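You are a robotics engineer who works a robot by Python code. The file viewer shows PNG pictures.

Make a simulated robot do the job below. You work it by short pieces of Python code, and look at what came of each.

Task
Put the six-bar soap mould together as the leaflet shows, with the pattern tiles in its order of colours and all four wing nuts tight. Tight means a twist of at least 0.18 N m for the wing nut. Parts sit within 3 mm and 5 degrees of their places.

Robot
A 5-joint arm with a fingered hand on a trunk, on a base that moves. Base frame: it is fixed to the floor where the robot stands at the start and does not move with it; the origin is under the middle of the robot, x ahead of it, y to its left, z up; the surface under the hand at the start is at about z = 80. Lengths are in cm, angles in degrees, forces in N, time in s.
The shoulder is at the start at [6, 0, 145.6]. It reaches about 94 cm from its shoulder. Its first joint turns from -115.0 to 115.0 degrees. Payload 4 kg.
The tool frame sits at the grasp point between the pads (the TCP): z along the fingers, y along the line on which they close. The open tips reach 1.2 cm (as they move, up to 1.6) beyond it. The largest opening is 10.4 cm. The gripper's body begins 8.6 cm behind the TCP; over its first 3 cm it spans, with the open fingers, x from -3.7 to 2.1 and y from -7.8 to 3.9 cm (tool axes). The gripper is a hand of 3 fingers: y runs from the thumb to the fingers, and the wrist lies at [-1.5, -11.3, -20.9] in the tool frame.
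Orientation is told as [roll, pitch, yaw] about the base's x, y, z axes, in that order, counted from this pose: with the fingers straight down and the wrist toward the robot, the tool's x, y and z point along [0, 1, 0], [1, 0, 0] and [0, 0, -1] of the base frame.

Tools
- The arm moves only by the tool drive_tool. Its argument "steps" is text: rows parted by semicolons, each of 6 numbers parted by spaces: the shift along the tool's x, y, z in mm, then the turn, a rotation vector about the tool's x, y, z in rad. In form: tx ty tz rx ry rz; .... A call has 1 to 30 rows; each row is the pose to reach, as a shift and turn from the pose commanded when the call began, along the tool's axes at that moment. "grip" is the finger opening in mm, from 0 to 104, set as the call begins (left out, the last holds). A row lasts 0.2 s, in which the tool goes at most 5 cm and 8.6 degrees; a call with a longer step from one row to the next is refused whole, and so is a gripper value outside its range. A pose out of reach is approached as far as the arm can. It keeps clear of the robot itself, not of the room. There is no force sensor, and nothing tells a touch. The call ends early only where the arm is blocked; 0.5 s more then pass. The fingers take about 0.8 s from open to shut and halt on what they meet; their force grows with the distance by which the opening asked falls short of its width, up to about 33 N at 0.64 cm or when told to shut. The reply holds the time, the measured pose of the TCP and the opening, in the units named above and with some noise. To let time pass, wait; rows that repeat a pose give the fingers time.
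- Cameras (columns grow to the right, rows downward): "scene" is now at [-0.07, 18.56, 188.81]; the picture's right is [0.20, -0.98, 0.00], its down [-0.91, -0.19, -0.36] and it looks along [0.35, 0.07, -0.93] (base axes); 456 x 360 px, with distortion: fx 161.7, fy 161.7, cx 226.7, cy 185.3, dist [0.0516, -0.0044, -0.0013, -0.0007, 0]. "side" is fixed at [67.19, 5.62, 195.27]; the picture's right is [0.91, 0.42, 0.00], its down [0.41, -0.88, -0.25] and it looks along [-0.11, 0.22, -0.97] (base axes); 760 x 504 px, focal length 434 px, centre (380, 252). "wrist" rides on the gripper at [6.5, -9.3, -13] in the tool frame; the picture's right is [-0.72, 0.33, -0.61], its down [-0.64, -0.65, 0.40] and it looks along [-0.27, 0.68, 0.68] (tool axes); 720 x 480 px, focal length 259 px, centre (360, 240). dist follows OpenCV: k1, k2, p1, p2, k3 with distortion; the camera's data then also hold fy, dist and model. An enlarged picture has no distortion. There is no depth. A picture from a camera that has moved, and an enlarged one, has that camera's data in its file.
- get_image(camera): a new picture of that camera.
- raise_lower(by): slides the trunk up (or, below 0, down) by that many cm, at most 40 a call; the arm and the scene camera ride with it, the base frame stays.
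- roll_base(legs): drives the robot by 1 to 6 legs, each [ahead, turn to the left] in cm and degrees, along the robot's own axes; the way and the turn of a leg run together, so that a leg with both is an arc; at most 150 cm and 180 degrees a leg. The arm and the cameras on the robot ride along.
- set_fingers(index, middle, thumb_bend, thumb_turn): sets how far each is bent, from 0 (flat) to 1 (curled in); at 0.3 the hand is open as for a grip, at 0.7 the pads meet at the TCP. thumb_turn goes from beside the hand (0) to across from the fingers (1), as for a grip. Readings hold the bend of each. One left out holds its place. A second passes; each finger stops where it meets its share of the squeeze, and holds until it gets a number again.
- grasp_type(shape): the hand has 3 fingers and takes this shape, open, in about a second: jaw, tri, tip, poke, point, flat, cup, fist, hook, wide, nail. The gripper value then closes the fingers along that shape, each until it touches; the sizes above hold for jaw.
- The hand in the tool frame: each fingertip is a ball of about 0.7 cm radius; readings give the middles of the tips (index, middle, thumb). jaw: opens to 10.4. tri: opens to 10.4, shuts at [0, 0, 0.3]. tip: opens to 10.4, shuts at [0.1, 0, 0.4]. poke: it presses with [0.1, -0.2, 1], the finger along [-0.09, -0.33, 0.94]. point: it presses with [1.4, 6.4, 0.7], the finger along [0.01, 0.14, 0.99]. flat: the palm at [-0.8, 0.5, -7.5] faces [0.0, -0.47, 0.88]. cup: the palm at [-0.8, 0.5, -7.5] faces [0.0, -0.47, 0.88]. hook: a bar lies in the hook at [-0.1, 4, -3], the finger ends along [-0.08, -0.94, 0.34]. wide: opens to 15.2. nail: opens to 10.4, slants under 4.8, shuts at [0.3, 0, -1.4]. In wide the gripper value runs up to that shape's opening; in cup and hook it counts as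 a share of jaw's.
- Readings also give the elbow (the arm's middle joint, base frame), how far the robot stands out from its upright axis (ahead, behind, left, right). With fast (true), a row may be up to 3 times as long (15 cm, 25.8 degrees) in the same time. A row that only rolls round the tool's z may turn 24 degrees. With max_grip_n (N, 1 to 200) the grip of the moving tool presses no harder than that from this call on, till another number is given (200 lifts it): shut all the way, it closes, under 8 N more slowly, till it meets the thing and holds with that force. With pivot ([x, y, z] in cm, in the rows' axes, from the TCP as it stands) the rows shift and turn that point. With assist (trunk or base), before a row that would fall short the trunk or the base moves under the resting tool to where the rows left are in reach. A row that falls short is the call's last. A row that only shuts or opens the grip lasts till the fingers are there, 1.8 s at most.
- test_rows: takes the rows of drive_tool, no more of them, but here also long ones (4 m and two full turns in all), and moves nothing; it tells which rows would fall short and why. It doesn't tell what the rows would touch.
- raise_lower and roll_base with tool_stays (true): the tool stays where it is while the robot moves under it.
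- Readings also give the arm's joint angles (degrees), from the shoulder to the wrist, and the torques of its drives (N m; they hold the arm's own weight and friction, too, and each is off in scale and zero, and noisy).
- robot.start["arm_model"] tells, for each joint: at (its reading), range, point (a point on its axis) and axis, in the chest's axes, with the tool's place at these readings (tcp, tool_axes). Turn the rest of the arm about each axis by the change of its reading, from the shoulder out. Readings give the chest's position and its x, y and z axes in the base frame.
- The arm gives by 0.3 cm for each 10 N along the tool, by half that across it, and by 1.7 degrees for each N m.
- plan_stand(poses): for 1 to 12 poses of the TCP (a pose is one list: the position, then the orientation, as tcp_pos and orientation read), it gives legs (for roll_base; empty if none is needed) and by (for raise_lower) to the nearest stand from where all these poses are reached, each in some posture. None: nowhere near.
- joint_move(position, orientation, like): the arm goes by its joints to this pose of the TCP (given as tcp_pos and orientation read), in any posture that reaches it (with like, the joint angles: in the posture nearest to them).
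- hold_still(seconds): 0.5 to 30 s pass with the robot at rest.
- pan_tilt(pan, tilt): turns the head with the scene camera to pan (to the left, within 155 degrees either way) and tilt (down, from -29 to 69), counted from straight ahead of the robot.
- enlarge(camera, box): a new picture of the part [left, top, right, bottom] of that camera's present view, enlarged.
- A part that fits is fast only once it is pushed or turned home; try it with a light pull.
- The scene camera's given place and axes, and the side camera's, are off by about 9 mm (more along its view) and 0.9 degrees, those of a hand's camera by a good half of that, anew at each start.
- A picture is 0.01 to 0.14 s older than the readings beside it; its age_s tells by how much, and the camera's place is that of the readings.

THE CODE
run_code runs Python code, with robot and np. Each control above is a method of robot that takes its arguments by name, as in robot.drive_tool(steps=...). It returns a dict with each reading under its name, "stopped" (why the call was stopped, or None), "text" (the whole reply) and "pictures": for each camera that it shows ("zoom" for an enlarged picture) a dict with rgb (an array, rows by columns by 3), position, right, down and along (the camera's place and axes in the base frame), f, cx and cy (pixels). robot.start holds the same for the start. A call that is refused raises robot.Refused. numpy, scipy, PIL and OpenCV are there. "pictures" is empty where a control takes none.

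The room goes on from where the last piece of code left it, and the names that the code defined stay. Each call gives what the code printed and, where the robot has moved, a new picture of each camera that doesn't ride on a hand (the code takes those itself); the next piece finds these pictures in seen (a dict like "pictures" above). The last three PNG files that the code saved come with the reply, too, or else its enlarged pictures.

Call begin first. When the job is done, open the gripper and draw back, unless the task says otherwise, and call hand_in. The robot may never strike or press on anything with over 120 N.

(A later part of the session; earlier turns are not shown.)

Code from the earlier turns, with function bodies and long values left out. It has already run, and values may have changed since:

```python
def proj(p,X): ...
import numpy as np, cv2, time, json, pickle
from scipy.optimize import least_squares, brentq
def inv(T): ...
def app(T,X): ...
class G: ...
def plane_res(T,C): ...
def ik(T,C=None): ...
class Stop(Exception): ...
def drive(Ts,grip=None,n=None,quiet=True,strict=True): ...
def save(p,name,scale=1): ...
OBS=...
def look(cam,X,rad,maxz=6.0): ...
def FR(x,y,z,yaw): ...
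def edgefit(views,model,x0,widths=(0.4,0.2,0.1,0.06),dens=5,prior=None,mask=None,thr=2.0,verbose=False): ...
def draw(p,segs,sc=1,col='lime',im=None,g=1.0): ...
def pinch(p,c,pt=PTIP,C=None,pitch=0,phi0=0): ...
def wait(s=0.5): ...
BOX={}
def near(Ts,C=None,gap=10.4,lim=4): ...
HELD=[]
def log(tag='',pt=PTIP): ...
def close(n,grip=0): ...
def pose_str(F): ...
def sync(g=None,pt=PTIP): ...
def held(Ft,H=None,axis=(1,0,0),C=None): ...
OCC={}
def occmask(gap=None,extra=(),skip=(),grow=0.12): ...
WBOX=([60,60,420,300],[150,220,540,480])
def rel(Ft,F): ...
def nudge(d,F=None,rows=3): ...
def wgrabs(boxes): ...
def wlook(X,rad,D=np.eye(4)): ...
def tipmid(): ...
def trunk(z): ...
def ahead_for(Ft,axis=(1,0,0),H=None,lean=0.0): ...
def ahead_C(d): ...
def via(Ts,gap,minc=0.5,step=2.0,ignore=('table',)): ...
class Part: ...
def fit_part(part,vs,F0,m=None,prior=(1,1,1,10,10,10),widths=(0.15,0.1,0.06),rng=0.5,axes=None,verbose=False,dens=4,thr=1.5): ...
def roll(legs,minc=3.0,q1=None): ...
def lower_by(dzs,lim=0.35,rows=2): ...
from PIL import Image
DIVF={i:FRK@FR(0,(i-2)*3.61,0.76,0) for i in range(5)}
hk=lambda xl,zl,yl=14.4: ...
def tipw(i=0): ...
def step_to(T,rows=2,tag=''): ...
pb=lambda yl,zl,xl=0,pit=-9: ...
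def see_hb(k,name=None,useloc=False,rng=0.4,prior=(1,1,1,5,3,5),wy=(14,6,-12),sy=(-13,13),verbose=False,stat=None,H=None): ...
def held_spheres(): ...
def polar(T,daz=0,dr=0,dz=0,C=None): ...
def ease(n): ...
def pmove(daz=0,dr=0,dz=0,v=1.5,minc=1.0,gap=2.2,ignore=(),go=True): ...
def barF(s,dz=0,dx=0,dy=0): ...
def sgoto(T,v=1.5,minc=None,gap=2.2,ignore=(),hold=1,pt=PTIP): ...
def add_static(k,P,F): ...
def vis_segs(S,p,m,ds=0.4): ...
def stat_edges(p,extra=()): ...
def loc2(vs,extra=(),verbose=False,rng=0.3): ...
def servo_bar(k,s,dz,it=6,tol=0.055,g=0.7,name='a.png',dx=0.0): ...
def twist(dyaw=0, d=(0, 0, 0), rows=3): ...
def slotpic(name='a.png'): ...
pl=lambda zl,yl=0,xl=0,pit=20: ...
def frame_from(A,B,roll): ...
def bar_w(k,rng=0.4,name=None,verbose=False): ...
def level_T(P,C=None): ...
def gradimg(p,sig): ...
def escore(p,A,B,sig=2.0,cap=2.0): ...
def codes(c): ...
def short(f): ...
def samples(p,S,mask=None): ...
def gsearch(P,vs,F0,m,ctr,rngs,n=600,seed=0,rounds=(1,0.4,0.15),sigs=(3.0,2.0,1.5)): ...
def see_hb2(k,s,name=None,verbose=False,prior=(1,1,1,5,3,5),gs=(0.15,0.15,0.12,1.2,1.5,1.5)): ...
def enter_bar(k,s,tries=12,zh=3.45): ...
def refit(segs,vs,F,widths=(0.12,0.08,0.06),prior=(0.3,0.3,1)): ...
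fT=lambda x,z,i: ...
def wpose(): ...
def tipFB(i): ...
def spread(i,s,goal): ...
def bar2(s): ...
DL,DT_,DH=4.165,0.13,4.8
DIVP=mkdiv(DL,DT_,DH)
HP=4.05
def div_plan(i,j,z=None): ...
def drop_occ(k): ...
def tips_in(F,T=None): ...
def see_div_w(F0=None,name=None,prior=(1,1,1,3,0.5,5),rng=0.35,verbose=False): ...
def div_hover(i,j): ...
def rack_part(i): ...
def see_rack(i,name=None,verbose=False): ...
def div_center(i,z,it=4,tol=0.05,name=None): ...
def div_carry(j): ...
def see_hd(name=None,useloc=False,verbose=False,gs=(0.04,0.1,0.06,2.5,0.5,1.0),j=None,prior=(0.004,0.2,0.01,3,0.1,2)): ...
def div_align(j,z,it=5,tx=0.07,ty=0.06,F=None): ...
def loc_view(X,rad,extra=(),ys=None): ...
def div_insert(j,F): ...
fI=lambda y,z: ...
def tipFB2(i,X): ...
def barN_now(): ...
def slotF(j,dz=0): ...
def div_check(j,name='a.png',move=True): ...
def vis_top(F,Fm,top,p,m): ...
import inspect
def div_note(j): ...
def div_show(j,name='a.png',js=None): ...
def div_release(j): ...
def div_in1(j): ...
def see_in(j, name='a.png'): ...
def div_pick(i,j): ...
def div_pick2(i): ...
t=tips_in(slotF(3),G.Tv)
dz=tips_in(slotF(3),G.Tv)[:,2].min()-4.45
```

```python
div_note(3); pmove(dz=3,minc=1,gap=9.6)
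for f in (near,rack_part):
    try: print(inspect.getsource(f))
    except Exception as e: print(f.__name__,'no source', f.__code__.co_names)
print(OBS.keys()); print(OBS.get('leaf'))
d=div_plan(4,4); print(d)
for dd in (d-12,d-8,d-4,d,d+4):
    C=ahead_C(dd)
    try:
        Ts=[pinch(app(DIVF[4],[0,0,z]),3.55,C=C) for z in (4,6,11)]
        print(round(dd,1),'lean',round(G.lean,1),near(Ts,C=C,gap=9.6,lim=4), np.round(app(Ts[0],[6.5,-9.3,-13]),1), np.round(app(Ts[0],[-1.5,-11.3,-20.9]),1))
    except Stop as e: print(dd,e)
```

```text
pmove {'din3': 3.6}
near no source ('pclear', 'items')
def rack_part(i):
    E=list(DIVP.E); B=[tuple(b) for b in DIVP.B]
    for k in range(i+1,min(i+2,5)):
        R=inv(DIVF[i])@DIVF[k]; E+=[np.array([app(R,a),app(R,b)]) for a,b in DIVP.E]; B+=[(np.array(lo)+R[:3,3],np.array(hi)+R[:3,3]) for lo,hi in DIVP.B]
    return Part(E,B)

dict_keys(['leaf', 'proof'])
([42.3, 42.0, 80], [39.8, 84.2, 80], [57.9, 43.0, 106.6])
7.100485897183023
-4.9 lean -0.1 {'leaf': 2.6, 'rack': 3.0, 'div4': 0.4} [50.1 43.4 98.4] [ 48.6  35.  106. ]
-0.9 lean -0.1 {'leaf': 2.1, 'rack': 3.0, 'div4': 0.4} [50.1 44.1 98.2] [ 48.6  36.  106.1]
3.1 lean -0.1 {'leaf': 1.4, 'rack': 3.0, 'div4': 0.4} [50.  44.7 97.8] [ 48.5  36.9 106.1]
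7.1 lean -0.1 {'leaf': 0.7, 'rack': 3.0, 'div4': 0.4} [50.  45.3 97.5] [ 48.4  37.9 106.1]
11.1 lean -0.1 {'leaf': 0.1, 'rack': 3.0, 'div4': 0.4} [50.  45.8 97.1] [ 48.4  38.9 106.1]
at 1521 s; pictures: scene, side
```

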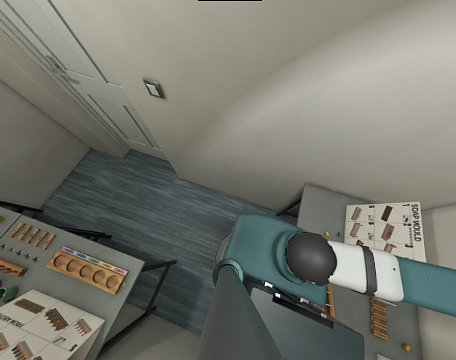

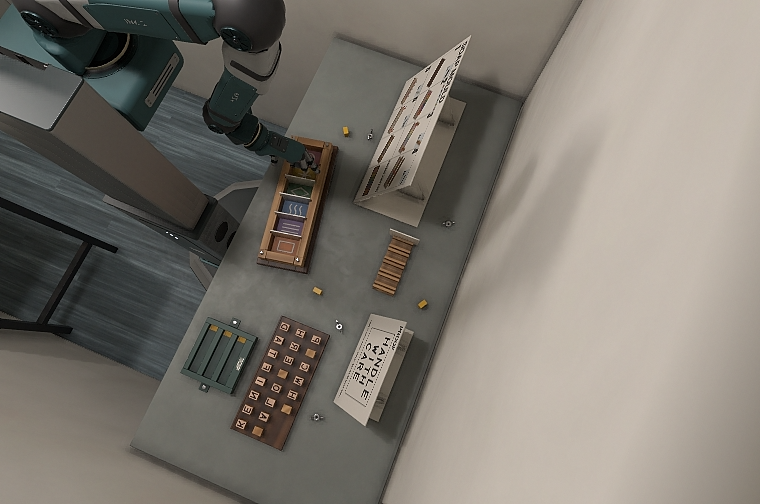

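```python
for dd in (-20,-16,-12,-8,-4,0):
    C=ahead_C(dd)
    try:
        Ts=[pinch(app(DIVF[4],[0,0,z]),3.55,C=C) for z in (4,6,11)]
        H=inv(Ts[0])@DIVF[4]
        def f(d): return plane_res(slotF(4,2)@inv(H),ahead_C(d))
        ds=np.arange(-30,31,1.); v=np.array([f(d) for d in ds]); ii=np.where(v[:-1]*v[1:]<0)[0]
        print(dd,'H',pose_str(H),near(Ts,C=C,gap=9.6,lim=5), np.round(app(Ts[0],[6.5,-9.3,-13]),1),'place at',ds[ii], np.round(ik(Ts[0],C),0) if True else '')
    except Exception as e: print(dd,repr(e))
```

```text
-20 H pos [-0.87  0.    4.25] rpy [167.4   0.   90. ] {'leaf': 3.2, 'rack': 3.0, 'div4': 0.4, 'table': 4.1} [50.3 41.  99.3] place at [-8.] [ 73.  90.  66. -15.  20.]
-16 H pos [-0.69  0.    4.29] rpy [170.1   0.   90. ] {'leaf': 2.9, 'rack': 3.0, 'div4': 0.4, 'table': 4.1} [50.2 41.7 99.1] place at [-6.] [ 77.  89.  69. -16.  16.]
-12 H pos [-0.51  0.    4.32] rpy [172.7   0.   90. ] {'leaf': 2.8, 'rack': 3.0, 'div4': 0.4, 'table': 4.1} [50.2 42.3 98.9] place at [-3.] [ 80.  88.  71. -17.  12.]
-8 H pos [-0.32  0.    4.34] rpy [175.4   0.   90. ] {'leaf': 2.7, 'rack': 3.0, 'div4': 0.4, 'table': 4.1} [50.1 43.  98.6] place at [-1.] [ 83.  87.  72. -17.   8.]
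-4 H pos [-0.14  0.    4.35] rpy [178.   0.  90.] {'leaf': 2.5, 'rack': 3.0, 'div4': 0.4, 'table': 4.0} [50.1 43.6 98.4] place at [1.] [ 87.  87.  73. -17.   3.]
0 H pos [0.05 0.   4.35] rpy [-179.4    0.    90. ] {'leaf': 1.9, 'rack': 3.0, 'div4': 0.4, 'table': 4.0} [50.1 44.2 98.1] place at [3.] [ 90.  87.  74. -18.  -1.]
at 1521 s; pictures: none, as the robot has not moved
```

```python
i=4
roll([[-4,0]]); trunk(140)
BOX.pop('div%d'%i,None); drop_occ('div%d_'%i)
fd=lambda z: pinch(app(DIVF[i],[0,0,z]),3.55)
drive([G.Tc],grip=96,n=20); via([fd(11),fd(7)],gap=9.6,step=2.5); sync(); sgoto(fd(6),v=1.0,hold=2)
F,ok=div_center(i,5.9,it=3,tol=0.12,name='a.png')
```

```text
legs [[-4, 0]] margins {'right': 28.4, 'left': 25.7, 'table': 3.4, 't2': 27.4, 'leg': 24.9} q1 83 arm {'barN': 7.6, 'barF': 7.8, 'din2': 6.6, 'din3': 6.4}
base [-0.55 23.71 93.  ]
via {}
  tips [[5.59, 0.23, 5.41], [-5.35, 0.29, 5.54]] yaw -0.31 sc 1.35 [-0.07 -0.1   0.64]
  tips [[5.46, 0.09, 5.86], [-5.48, 0.15, 6.0]] yaw -0.31 sc 1.57 [-0.17 -0.31  0.33]
  tips [[5.42, 0.12, 5.97], [-5.51, 0.18, 6.09]] yaw -0.31 sc 1.57 [-0.13 -0.34  0.24]
at 1530 s; pictures: scene, side, a.png
```

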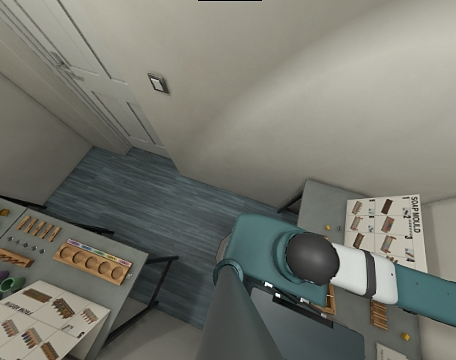

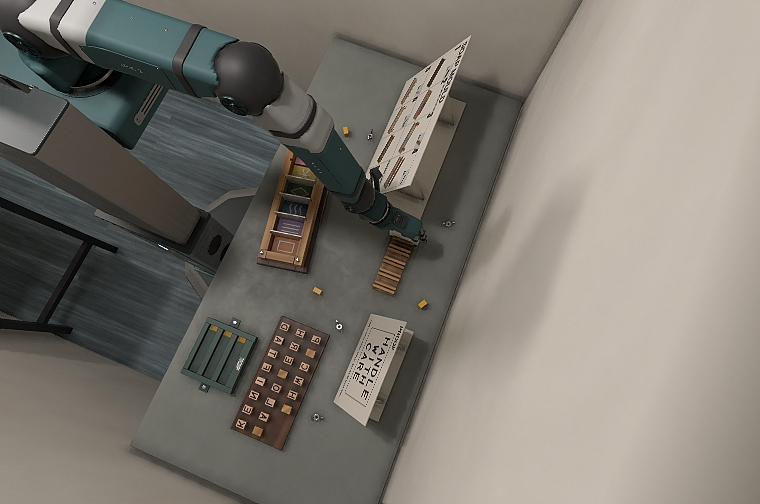

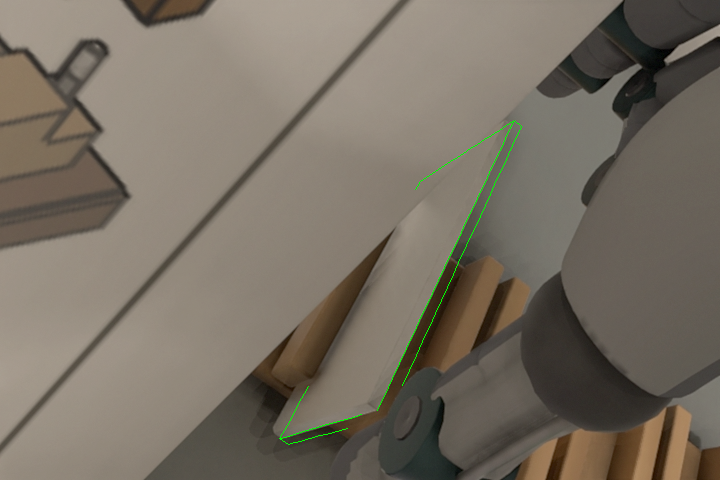

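```python
def see_last(name='a.png',F0=None,gs=(0.15,0.1,0.15,0.3,0.3,0.4)):
    E=[np.array(e) for e in DIVP.E if (min(e[0][2],e[1][2])>4 or max(e[0][0],e[1][0])<0)]
    P=Part(E,[tuple(b) for b in DIVP.B]); v0=wgrabs(WBOX[:1]); w=wlook(app(F0,[0,0.3,2.8]),5.5)
    m=occmask(skip=[j for j in OCC if j.startswith('div')])
    F=gsearch(P,[w],F0,m,(0,0,3),gs,n=500)
    F=fit_part(P,[w],F,m,prior=(1,1,1,0.3,0.3,0.5),rng=0.03,widths=(0.06,0.04),dens=6)
    Image.fromarray(np.hstack([np.array(draw(w,P.vis(F,w,m))),np.array(draw(w,[]))])).save(name)
    print(tips_in(F).tolist(),rel(DIVF[4],F),G.score); return F
F=see_last(F0=F@FR(0,0.26,0,0))
```

```text
[[5.81, -0.26, 5.03], [-5.13, -0.22, 5.11]] (array([-0.53,  0.06,  1.2 ]), array([0.24, 0.1 , 0.2 ])) 1.524643417603019
at 1530 s; pictures: a.png
```

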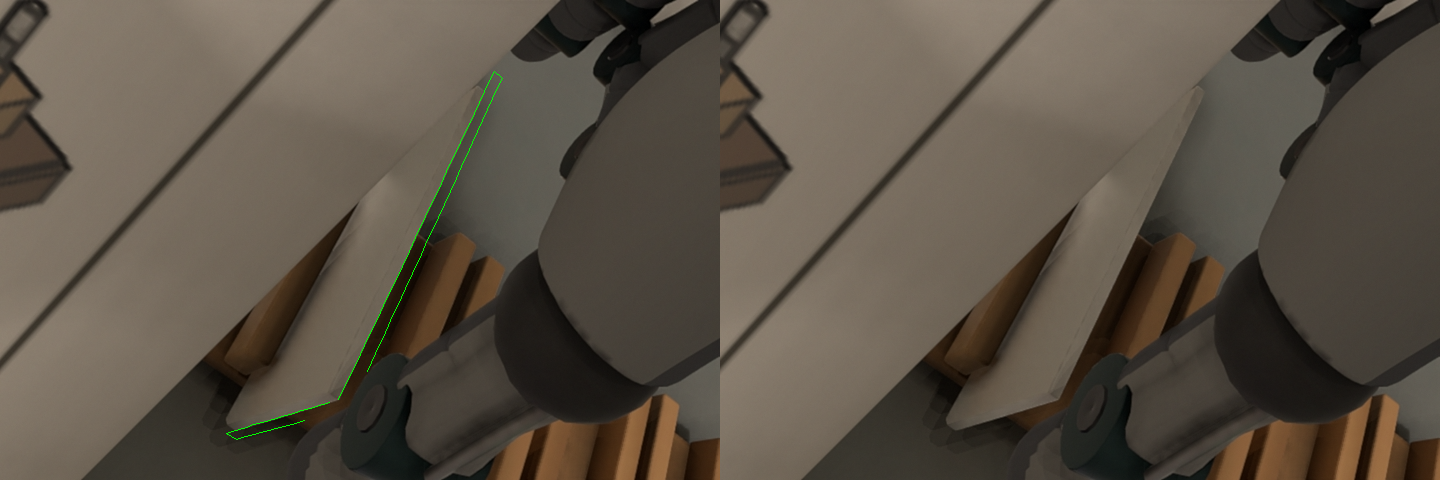

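```python
from scipy.optimize import least_squares as _ls
def see_last(name='a.png',F0=None,init=None):
    h=0.13
    E=[np.array(e,float) for e in ([[-DL,-h,DH],[DL,-h,DH]],[[-DL,-h,0.1],[-DL,-h,DH]],[[DL,-h,DH],[DL,h,DH]],[[-DL,h,0],[-DL+1.0,h,0]])]
    v0=wgrabs(WBOX[:1]); w=wlook(app(F0,[0,0.3,2.8]),5.5); m=occmask(skip=[j for j in OCC if j.startswith('div')]); G.w=w
    if init is not None:
        P3=np.array([[-DL,-h,DH],[DL,-h,DH],[-DL,-h,0]]); x=_ls(lambda x:(proj(w,app(FR(*x,0)@F0,P3))-init).ravel(),np.zeros(3)); F0=FR(*x.x,0)@F0; print(x.fun.round(1))
    def segs(F):
        S=[]
        for a,b in E:
            ts=np.linspace(0,1,9); P=app(F,a[None]+(b-a)[None]*ts[:,None]); ok=m(w,P,proj(w,P))
            S+=[(a+(b-a)*ts[k],a+(b-a)*ts[k+1]) for k in range(8) if ok[k] and ok[k+1]]
        return S
    S=segs(F0); x=edgefit([w],lambda x,p:[(app(F0@FR(x[0],x[1],x[2],x[3]),a),app(F0@FR(x[0],x[1],x[2],x[3]),b)) for a,b in S],np.zeros(4),widths=(0.12,0.07,0.05),dens=10,prior=(0.2,0.2,0.2,0.3))
    F=F0@FR(*x)
    Image.fromarray(np.hstack([np.array(draw(w,DIVP.vis(F,w,m))),np.array(draw(w,[]))])).save(name)
    print(tips_in(F).tolist(),rel(DIVF[4],F)); return F
Fp=see_rack(4); Fp=DIVF[4]@FR(-0.13,-0.08,0.24,0)
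w=wlook(app(Fp,[0,0.3,2.8]),5.5); Image.fromarray(np.hstack([np.array(draw(w,DIVP.vis(Fp,w,occmask(skip=[j for j in OCC if j.startswith('div')])))),np.array(draw(w,[]))])).save('b.png')
F=see_last(F0=Fp)
```

```text
[[5.32, -0.01, 6.28], [-5.62, 0.02, 6.38]] (array([-0.03, -0.2 , -0.06]), array([0.  , 0.  , 0.15]))
at 1530 s; pictures: b.png, a.png
```

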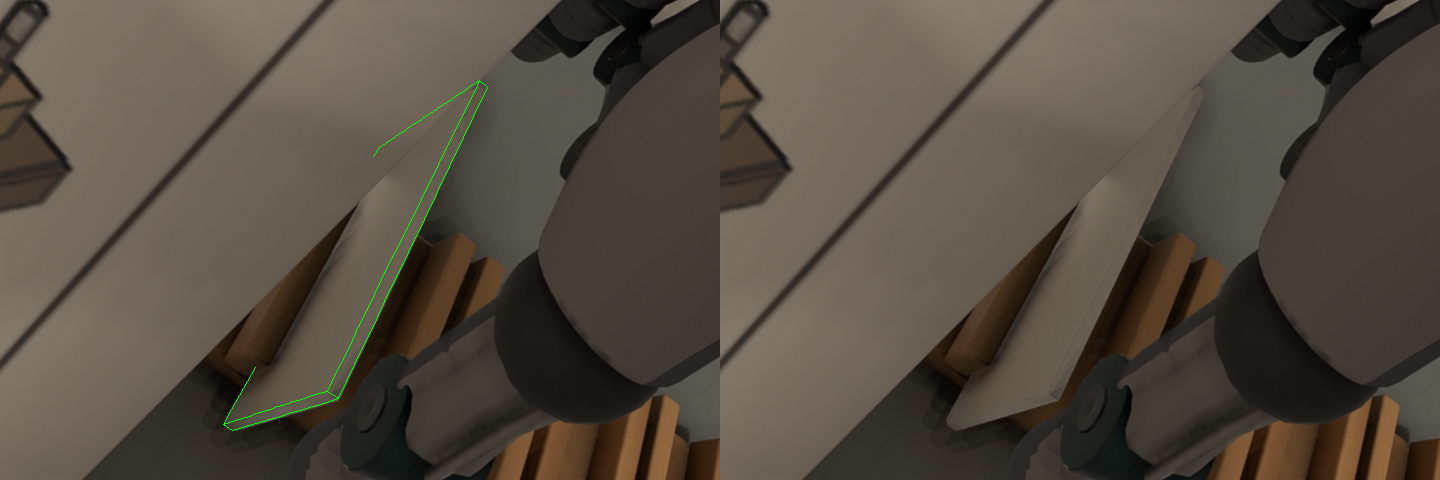

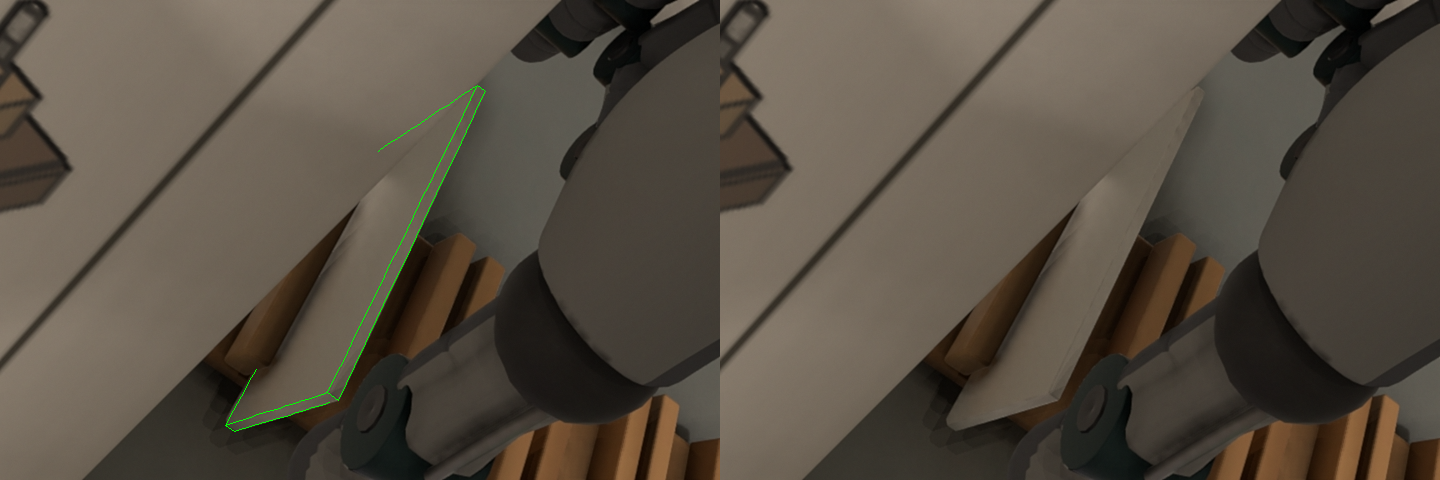

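```python
F=DIVF[4]@FR(-0.09,-0.14,0.08,0.1); t=tips_in(F); c=t.mean(0); print(t.tolist())
d=F[:3,:3]@(np.array([0,0,HP+0.05])-c); T=G.Tc.copy(); T[:3,3]+=d; sgoto(T,v=0.8,hold=2); print(near([G.T],gap=9.6,lim=4))
F=see_last(F0=F)
save(look('side',np.array([50,43,98.]),8)['rgb'],'b.png') if False else Image.fromarray(look('side',np.array([50,43,98.]),8)['rgb']).save('b.png')
```

```text
[[5.37, -0.07, 6.14], [-5.57, -0.05, 6.24]]
{'leaf': 2.7, 'rack': 3.3}
[[5.5, -0.03, 4.02], [-5.44, -0.0, 4.11]] (array([-0.06, -0.07,  0.34]), array([ 0.  ,  0.  , -0.06]))
at 1531 s; pictures: scene, side, a.png, b.png
```

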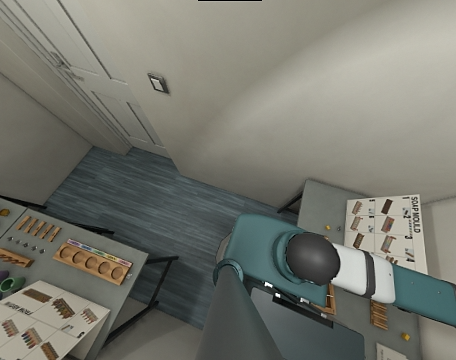

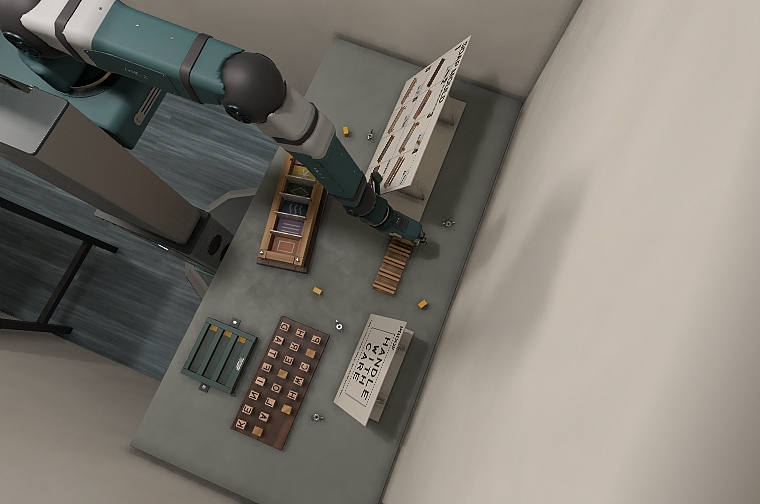

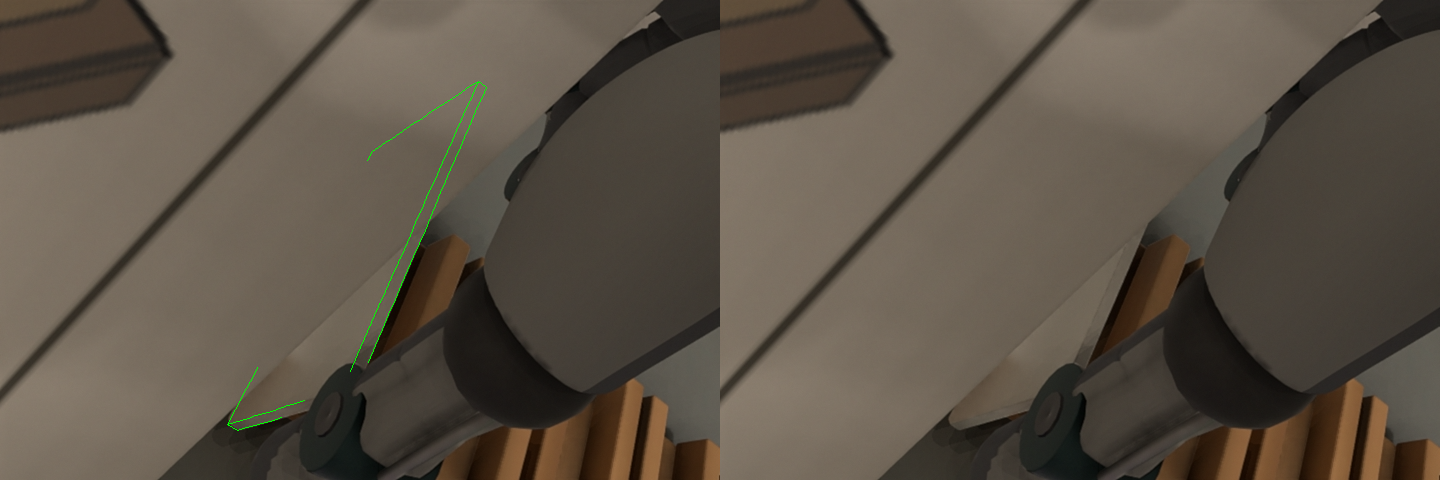

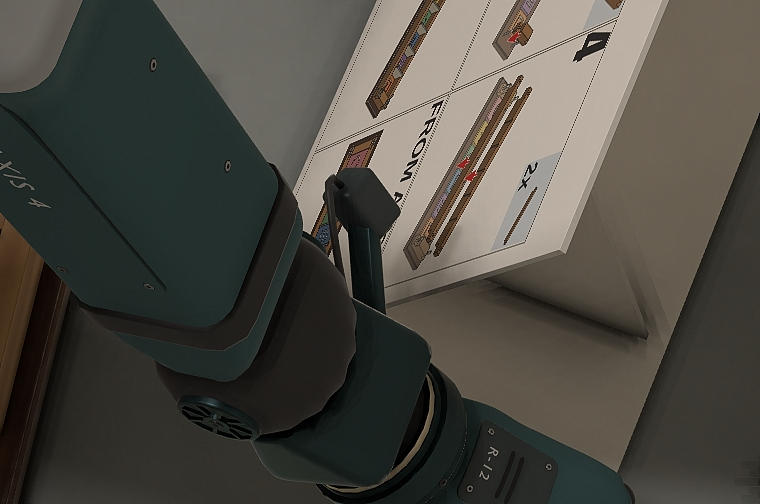

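```python
def last_avg(n=5):
    R=[]
    for k in range(n):
        wait(0.5); F=see_last(F0=DIVF[4]@FR(-0.09,-0.14,0.15,0.1)); p=rel(DIVF[4],F)[0]
        los=app(F,[-2,0,3.5])-G.w['position']; los/=los[2]; F2=FR(*(los*(0.12-p[2])),0)@F; R.append(tips_in(F2))
    return np.mean(R,0)
t=last_avg(4); print(t)
```

```text
[[5.5, -0.02, 4.03], [-5.44, 0.01, 4.12]] (array([-0.05, -0.07,  0.34]), array([ 0.  ,  0.  , -0.07]))
[[5.5, -0.02, 4.03], [-5.44, 0.01, 4.12]] (array([-0.05, -0.07,  0.33]), array([ 0.  ,  0.  , -0.06]))
[[5.48, -0.0, 4.07], [-5.46, 0.03, 4.16]] (array([-0.03, -0.08,  0.29]), array([ 0.  ,  0.  , -0.05]))
[[5.49, -0.02, 4.04], [-5.45, 0.01, 4.13]] (array([-0.05, -0.07,  0.32]), array([ 0.  ,  0.  , -0.06]))
[[ 5.38  0.07  4.24]
 [-5.56  0.1   4.33]]
at 1533 s; pictures: scene, side, a.png
```

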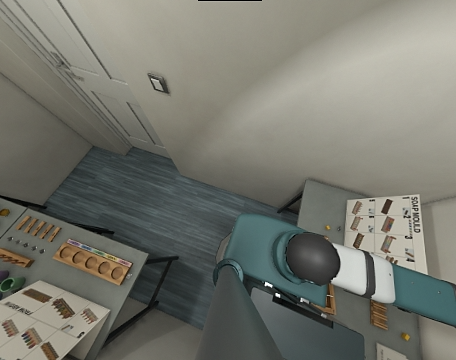

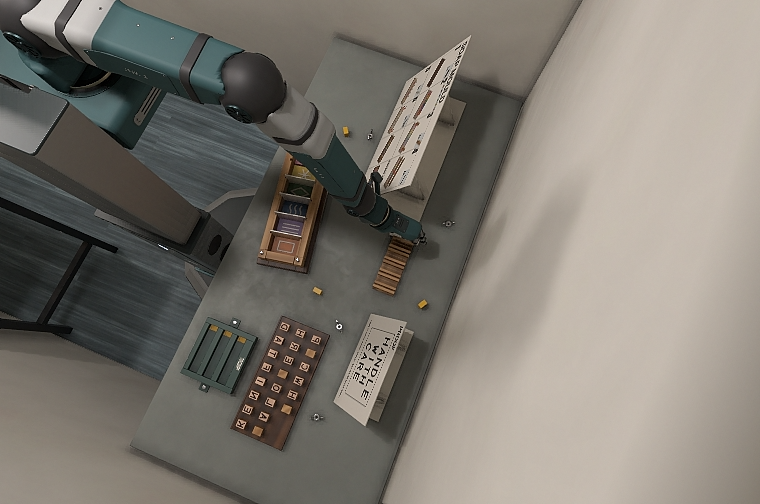

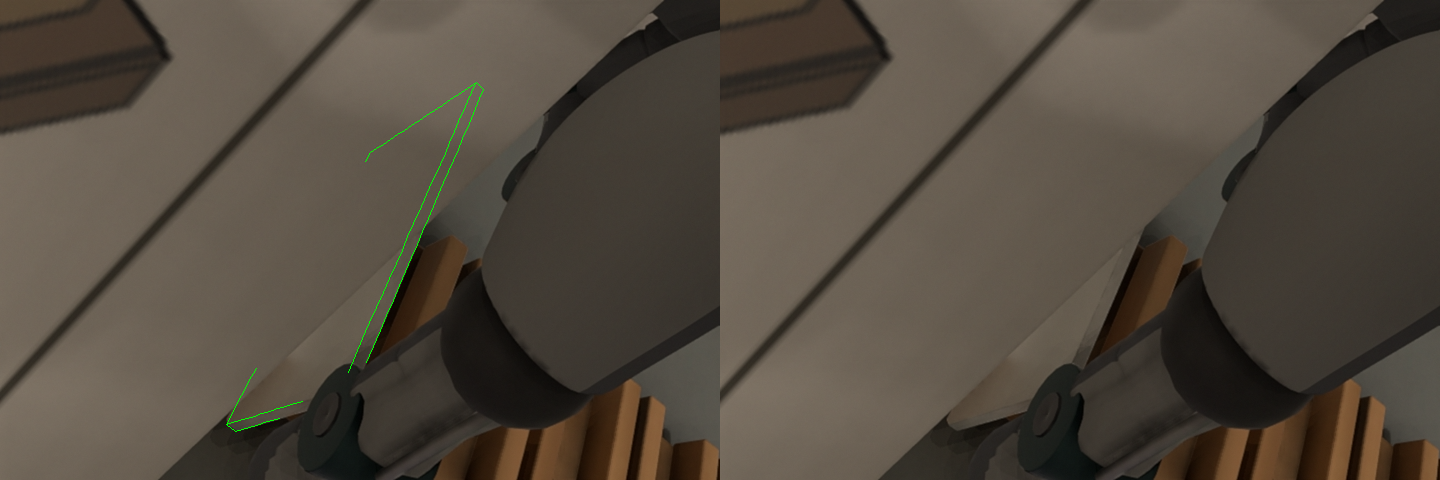

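```python
nudge([0.04,-0.05,-0.12],F=DIVF[4]); F=see_last(F0=DIVF[4]@FR(-0.09,-0.14,0.15,0.1))
G.H0=inv(G.Tp)@F; close(3); log('closed')
t=np.array(G.r['fingertips'])
if not 9.3<t[0,1]-t[2,1]<10.1: raise Stop('bad pinch')
G.H0[1,3]+=tipmid()-app(G.H0,[0,0,HP])[1]
pmove(dz=4.0,v=0.6,minc=-1,gap=8.3); F=see_hd('a.png',verbose=True,gs=(0.08,0.1,0.15,2.5,0.8,1.0),prior=(0.02,0.5,0.1,3,0.5,2))
```

```text
[[5.44, 0.08, 4.05], [-5.5, 0.1, 4.15]] (array([-0.08, -0.07,  0.13]), array([0.  , 0.  , 0.07]))
closed pt [59.85 38.05 84.92] err [ 0.02  0.16 -0.06] [-0.13  0.02  0.14] gap 7.88 tq [ -1.7  -15.33  -3.49  -0.44   0.07] tips [-0.02  4.84  0.34 -0.95 -0.41 -5.17  0.   -4.69  0.31]
pmove {'leaf': 2.6, 'rack': 2.8}
n 161 med 0.003 inl 0.99
  tips [[4.81, 0.04, 4.09], [-4.72, 0.03, 4.2]] sc 1.91 H pos [-0.08  0.07  4.47] rpy [179.5   0.5  90.1]
at 1538 s; pictures: scene, side, a.png
```

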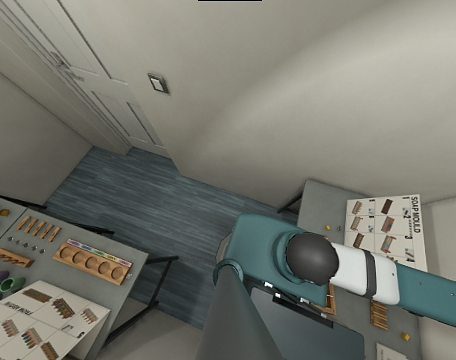

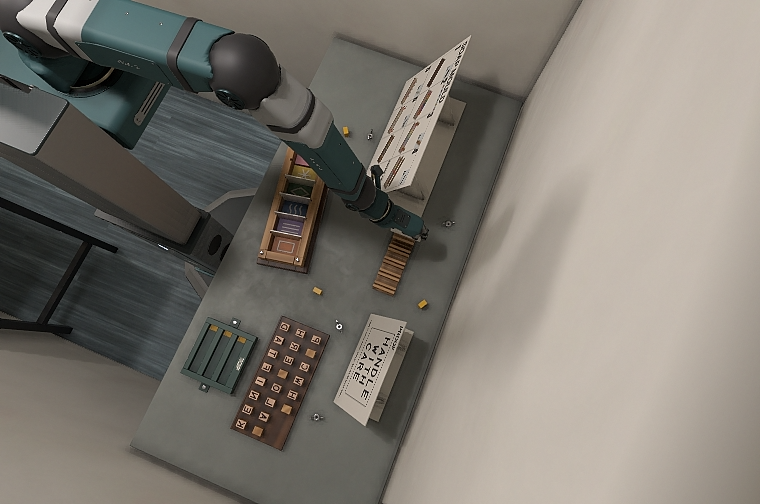

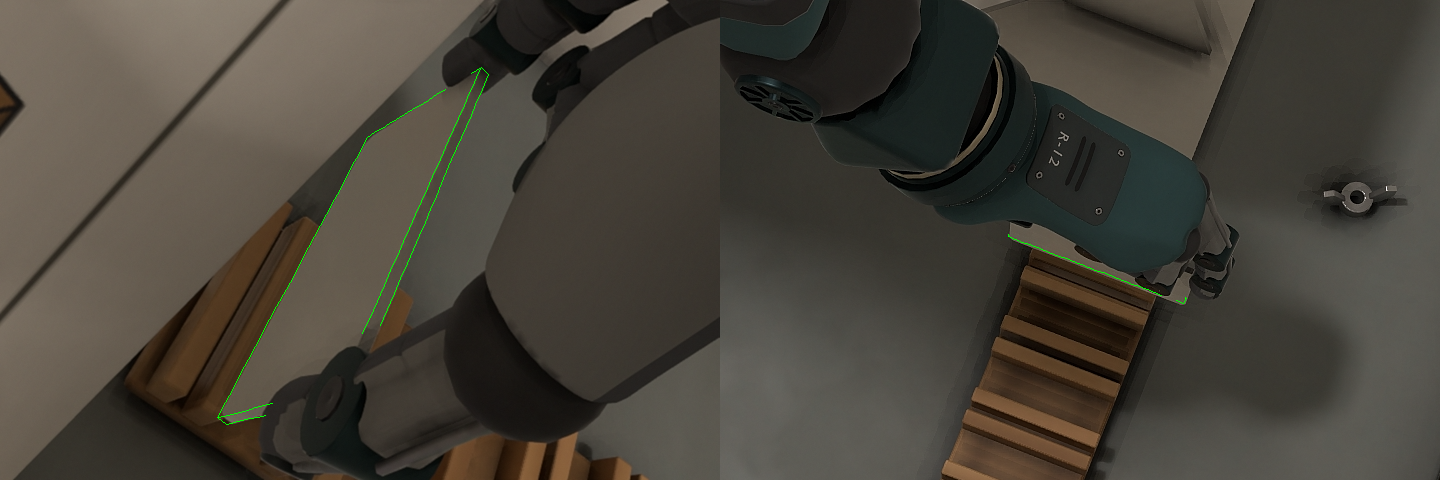

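```python
G.H0=G.H.copy(); HELD[:]=[(app(G.H,[x,0,z]),0.5) for x in (-3.7,0,3.7) for z in (0.5,2.5)]
pmove(dz=6,v=1.5,minc=1,gap=8.3)
pmove(daz=-3,dr=-26,v=2.5,minc=1.5,gap=8.3)
d=ahead_for(slotF(4,2)@inv(G.H)) if False else None
def f(d): return plane_res(slotF(4,2)@inv(G.H),ahead_C(d))
d=brentq(f,-15,20); print(d); roll([[d,0]]); trunk(140)
print(brentq(f,-15,20))
sgoto(held(slotF(4,7.2)),v=2.5,minc=0.8,gap=8.3); print('lean',G.lean); sync(); sgoto(held(slotF(4,4.6)),v=1.0,hold=2)
F=see_hd('a.png',useloc=True,verbose=True,j=4); F,ok=div_align(4,4.15,F=F,it=6); print(ok)
```

```text
pmove {'leaf': 3.4, 'rack': 3.1}
pmove {'leaf': 3.6}
6.545160826653072
legs [[6.5, 0.0]] margins {'right': 28.1, 'left': 23.5, 'table': 3.3, 't2': 27.4, 'leg': 22.7} q1 90 arm {'tiles': 7.7, 'barN': 6.8, 'barF': 5.1, 'din1': 4.3, 'din2': 3.8, 'din3': 3.7}
base [-0.94 30.35 93.  ]
-0.1851459359612124
sgoto {}
lean -0.21142492589939188
n 516 med 0.0193 inl 0.95
n 167 med 0.0038 inl 1.0
  tips [[4.8, 0.04, 4.1], [-4.73, 0.0, 4.12]] sc 1.98 H pos [-0.06  0.03  4.43] rpy [179.6  -0.1  90.3] (array([0.16, 0.07, 4.57]), array([-0.09, -0.1 , -0.39]))
  tips [[4.77, 0.05, 4.13], [-4.76, 0.04, 4.2]] sc 1.97 H pos [-0.08  0.09  4.49] rpy [179.7   0.2  90.2] (array([0.01, 0.02, 4.14]), array([-0.1 , -0.42, -0.22]))
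True
at 1550 s; pictures: scene, side, a.png
```

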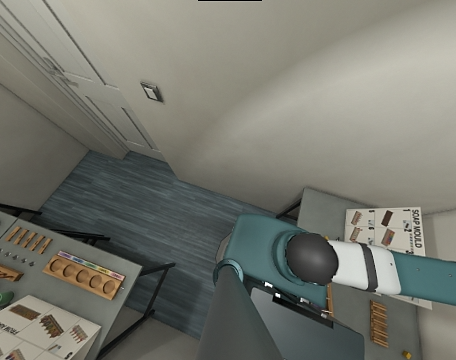

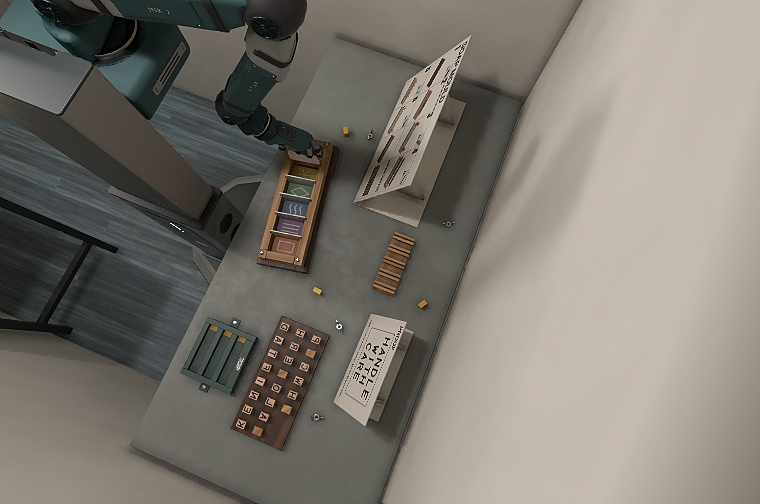

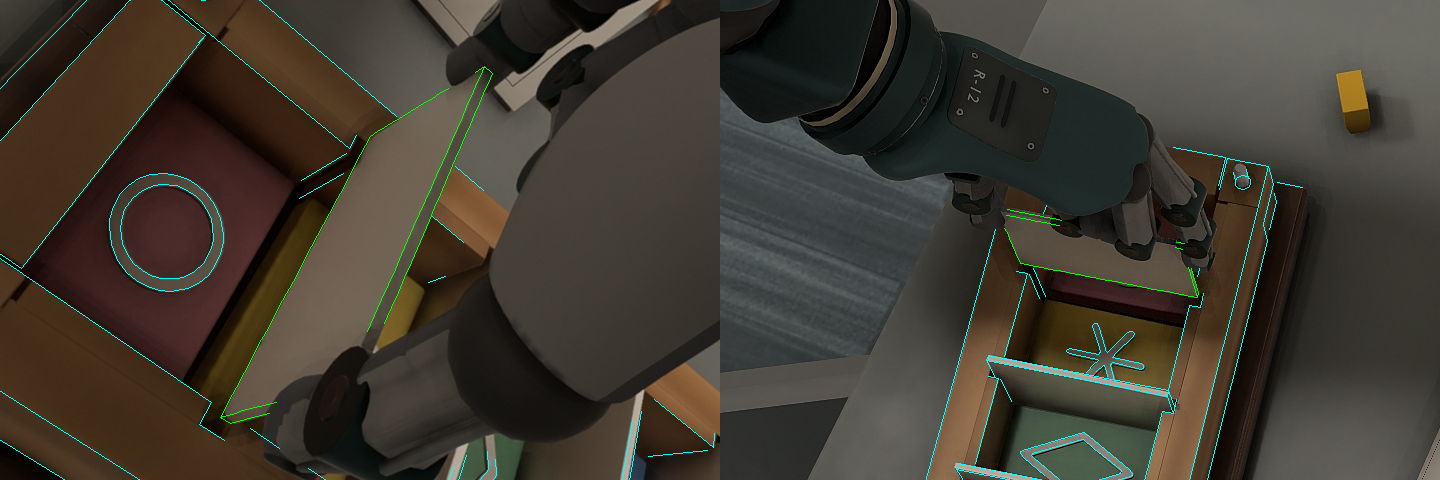

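```python
F=div_in1(4)
```

```text
dz 0.25 z 90.45 cmd 90.5 tq [-0.82  0.06 -0.18  0.09  0.1 ] gap 7.88
 dz 0.2 z 90.35 cmd 90.3 tq [-0.38  0.46 -0.13  0.03 -0.04] gap 7.88
 dz 0.2 z 90.09 cmd 90.1 tq [-0.42 -0.08 -0.32  0.07  0.03] gap 7.88
 dz 0.25 z 89.93 cmd 89.85 tq [-0.69 -0.07 -0.56  0.02 -0.02] gap 7.88
  tips [[4.81, 0.02, 4.07], [-4.72, -0.01, 4.1]] sc 1.97 H pos [-0.05  0.03  4.41] rpy [179.5   0.   90.3] (array([-0.03,  0.07,  3.41]), array([-0.2 , -0.17, -0.33]))
 dz 0.4778519652812001 z 89.47 cmd 89.37 tq [-0.27  1.02  0.16 -0.03  0.04] gap 7.88
 dz 0.4778519652812001 z 88.87 cmd 88.89 tq [ 0.04  1.02 -0.17 -0.09 -0.06] gap 7.88
 dz 0.4778519652812001 z 88.43 cmd 88.42 tq [-0.23  0.32 -0.16 -0.08 -0.01] gap 7.88
 dz 0.4778519652812001 z 87.89 cmd 87.94 tq [ 0.2   0.81 -0.59 -0.13 -0.04] gap 7.88
  tips [[4.75, 0.06, 4.13], [-4.78, 0.02, 4.15]] sc 2.00 H pos [-0.08  0.09  4.46] rpy [179.6  -0.1  90.4] (array([-0.01,  0.  ,  1.38]), array([-0.15,  0.07, -0.41]))
[[4.75, 0.04, 5.5], [-4.78, 0.07, 5.53]]
at 1555 s; pictures: scene, side, a.png
```

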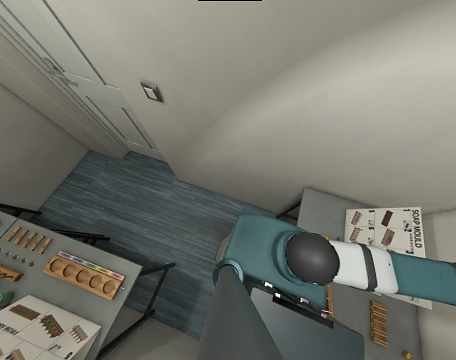

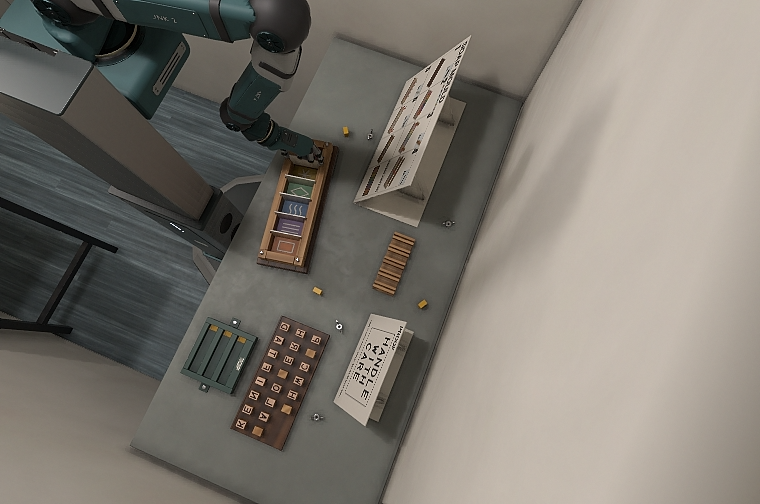

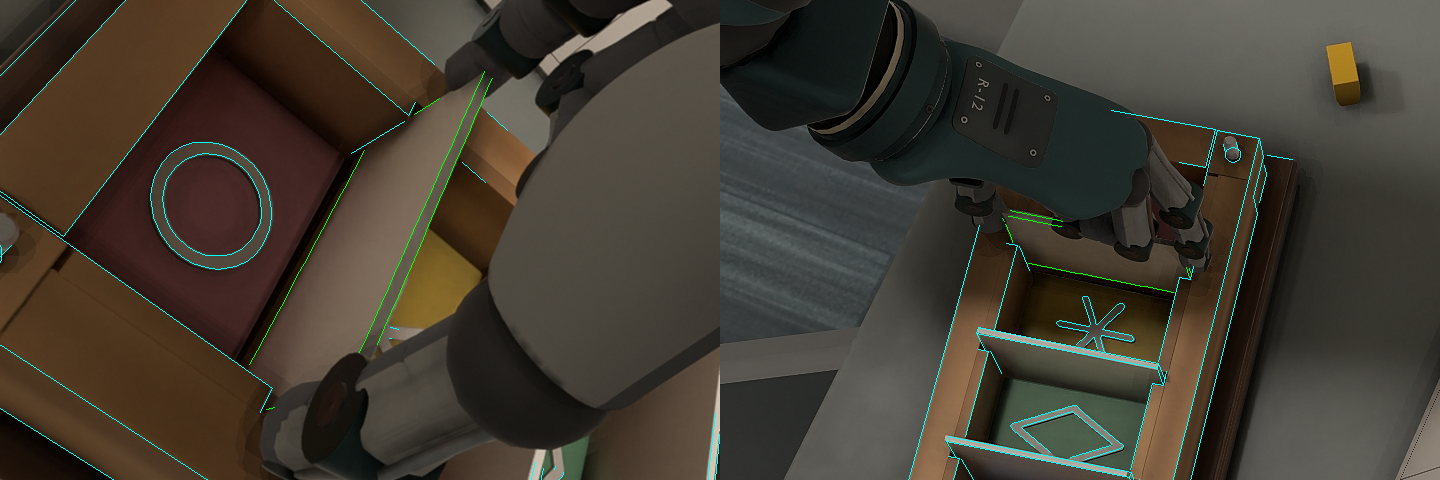

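```python
nudge([0,0.03,0],rows=1); dz=tips_in(slotF(4),G.Tv)[:,2].min()-4.5
print(lower_by([dz/4]*4,lim=0.25)); F=see_in(4)
```

```text
dz 0.25 z 87.77 cmd 87.69 tq [ 0.42  0.48 -0.48  0.01  0.01] gap 7.88
 dz 0.25 z 87.43 cmd 87.44 tq [ 0.35  0.22 -0.11 -0.05  0.  ] gap 7.88
 dz 0.25 z 87.28 cmd 87.19 tq [ 0.19  0.06 -0.47  0.04 -0.04] gap 7.88
 dz 0.25 z 86.94 cmd 86.94 tq [-0.04 -0.02 -0.48  0.02 -0.04] gap 7.88
True
  tips [[4.82, 0.03, 4.08], [-4.71, 0.06, 4.24]] sc 1.98 H pos [-0.03  0.08  4.49] rpy [-179.7    0.8   89.9] (array([0.03, 0.07, 0.35]), array([ 0.64, -0.86,  0.04]))
 in (array([0.05, 0.04, 0.4 ]), array([-0.09, -0.87,  0.03])) [[4.79, 0.06, 4.49], [-4.74, 0.09, 4.52]]
at 1558 s; pictures: scene, side, a.png
```

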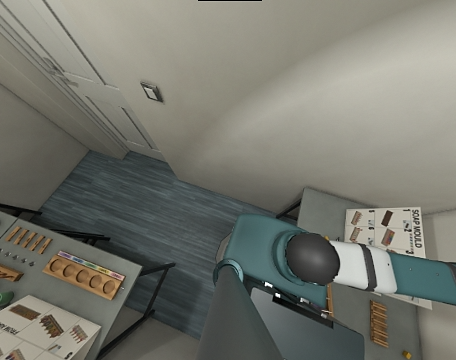

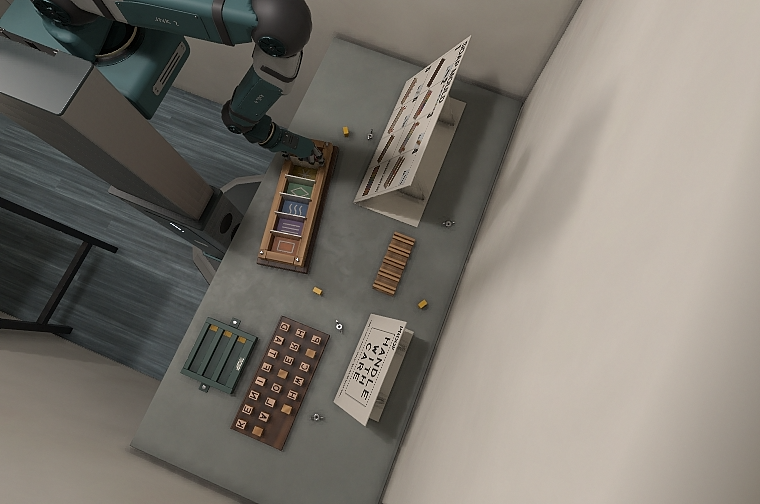

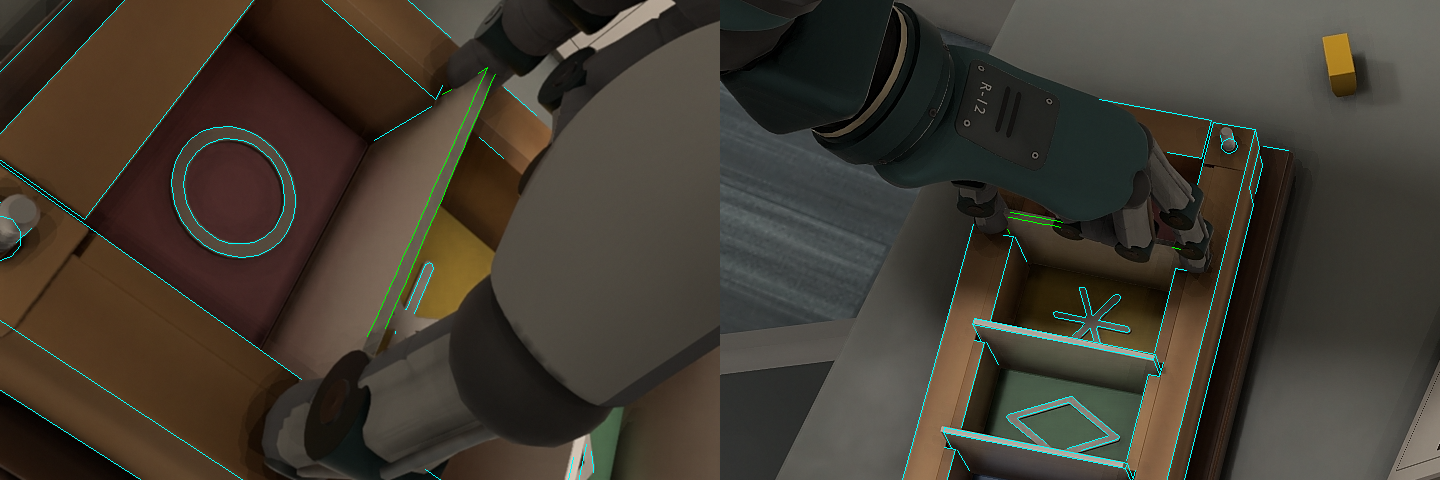

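```python
div_release(4); div_note(4)
```

```text
pmove {'tiles': 3.3, 'barN': 0.5, 'barF': 0.3}
at 1562 s; pictures: scene, side, a.png
```

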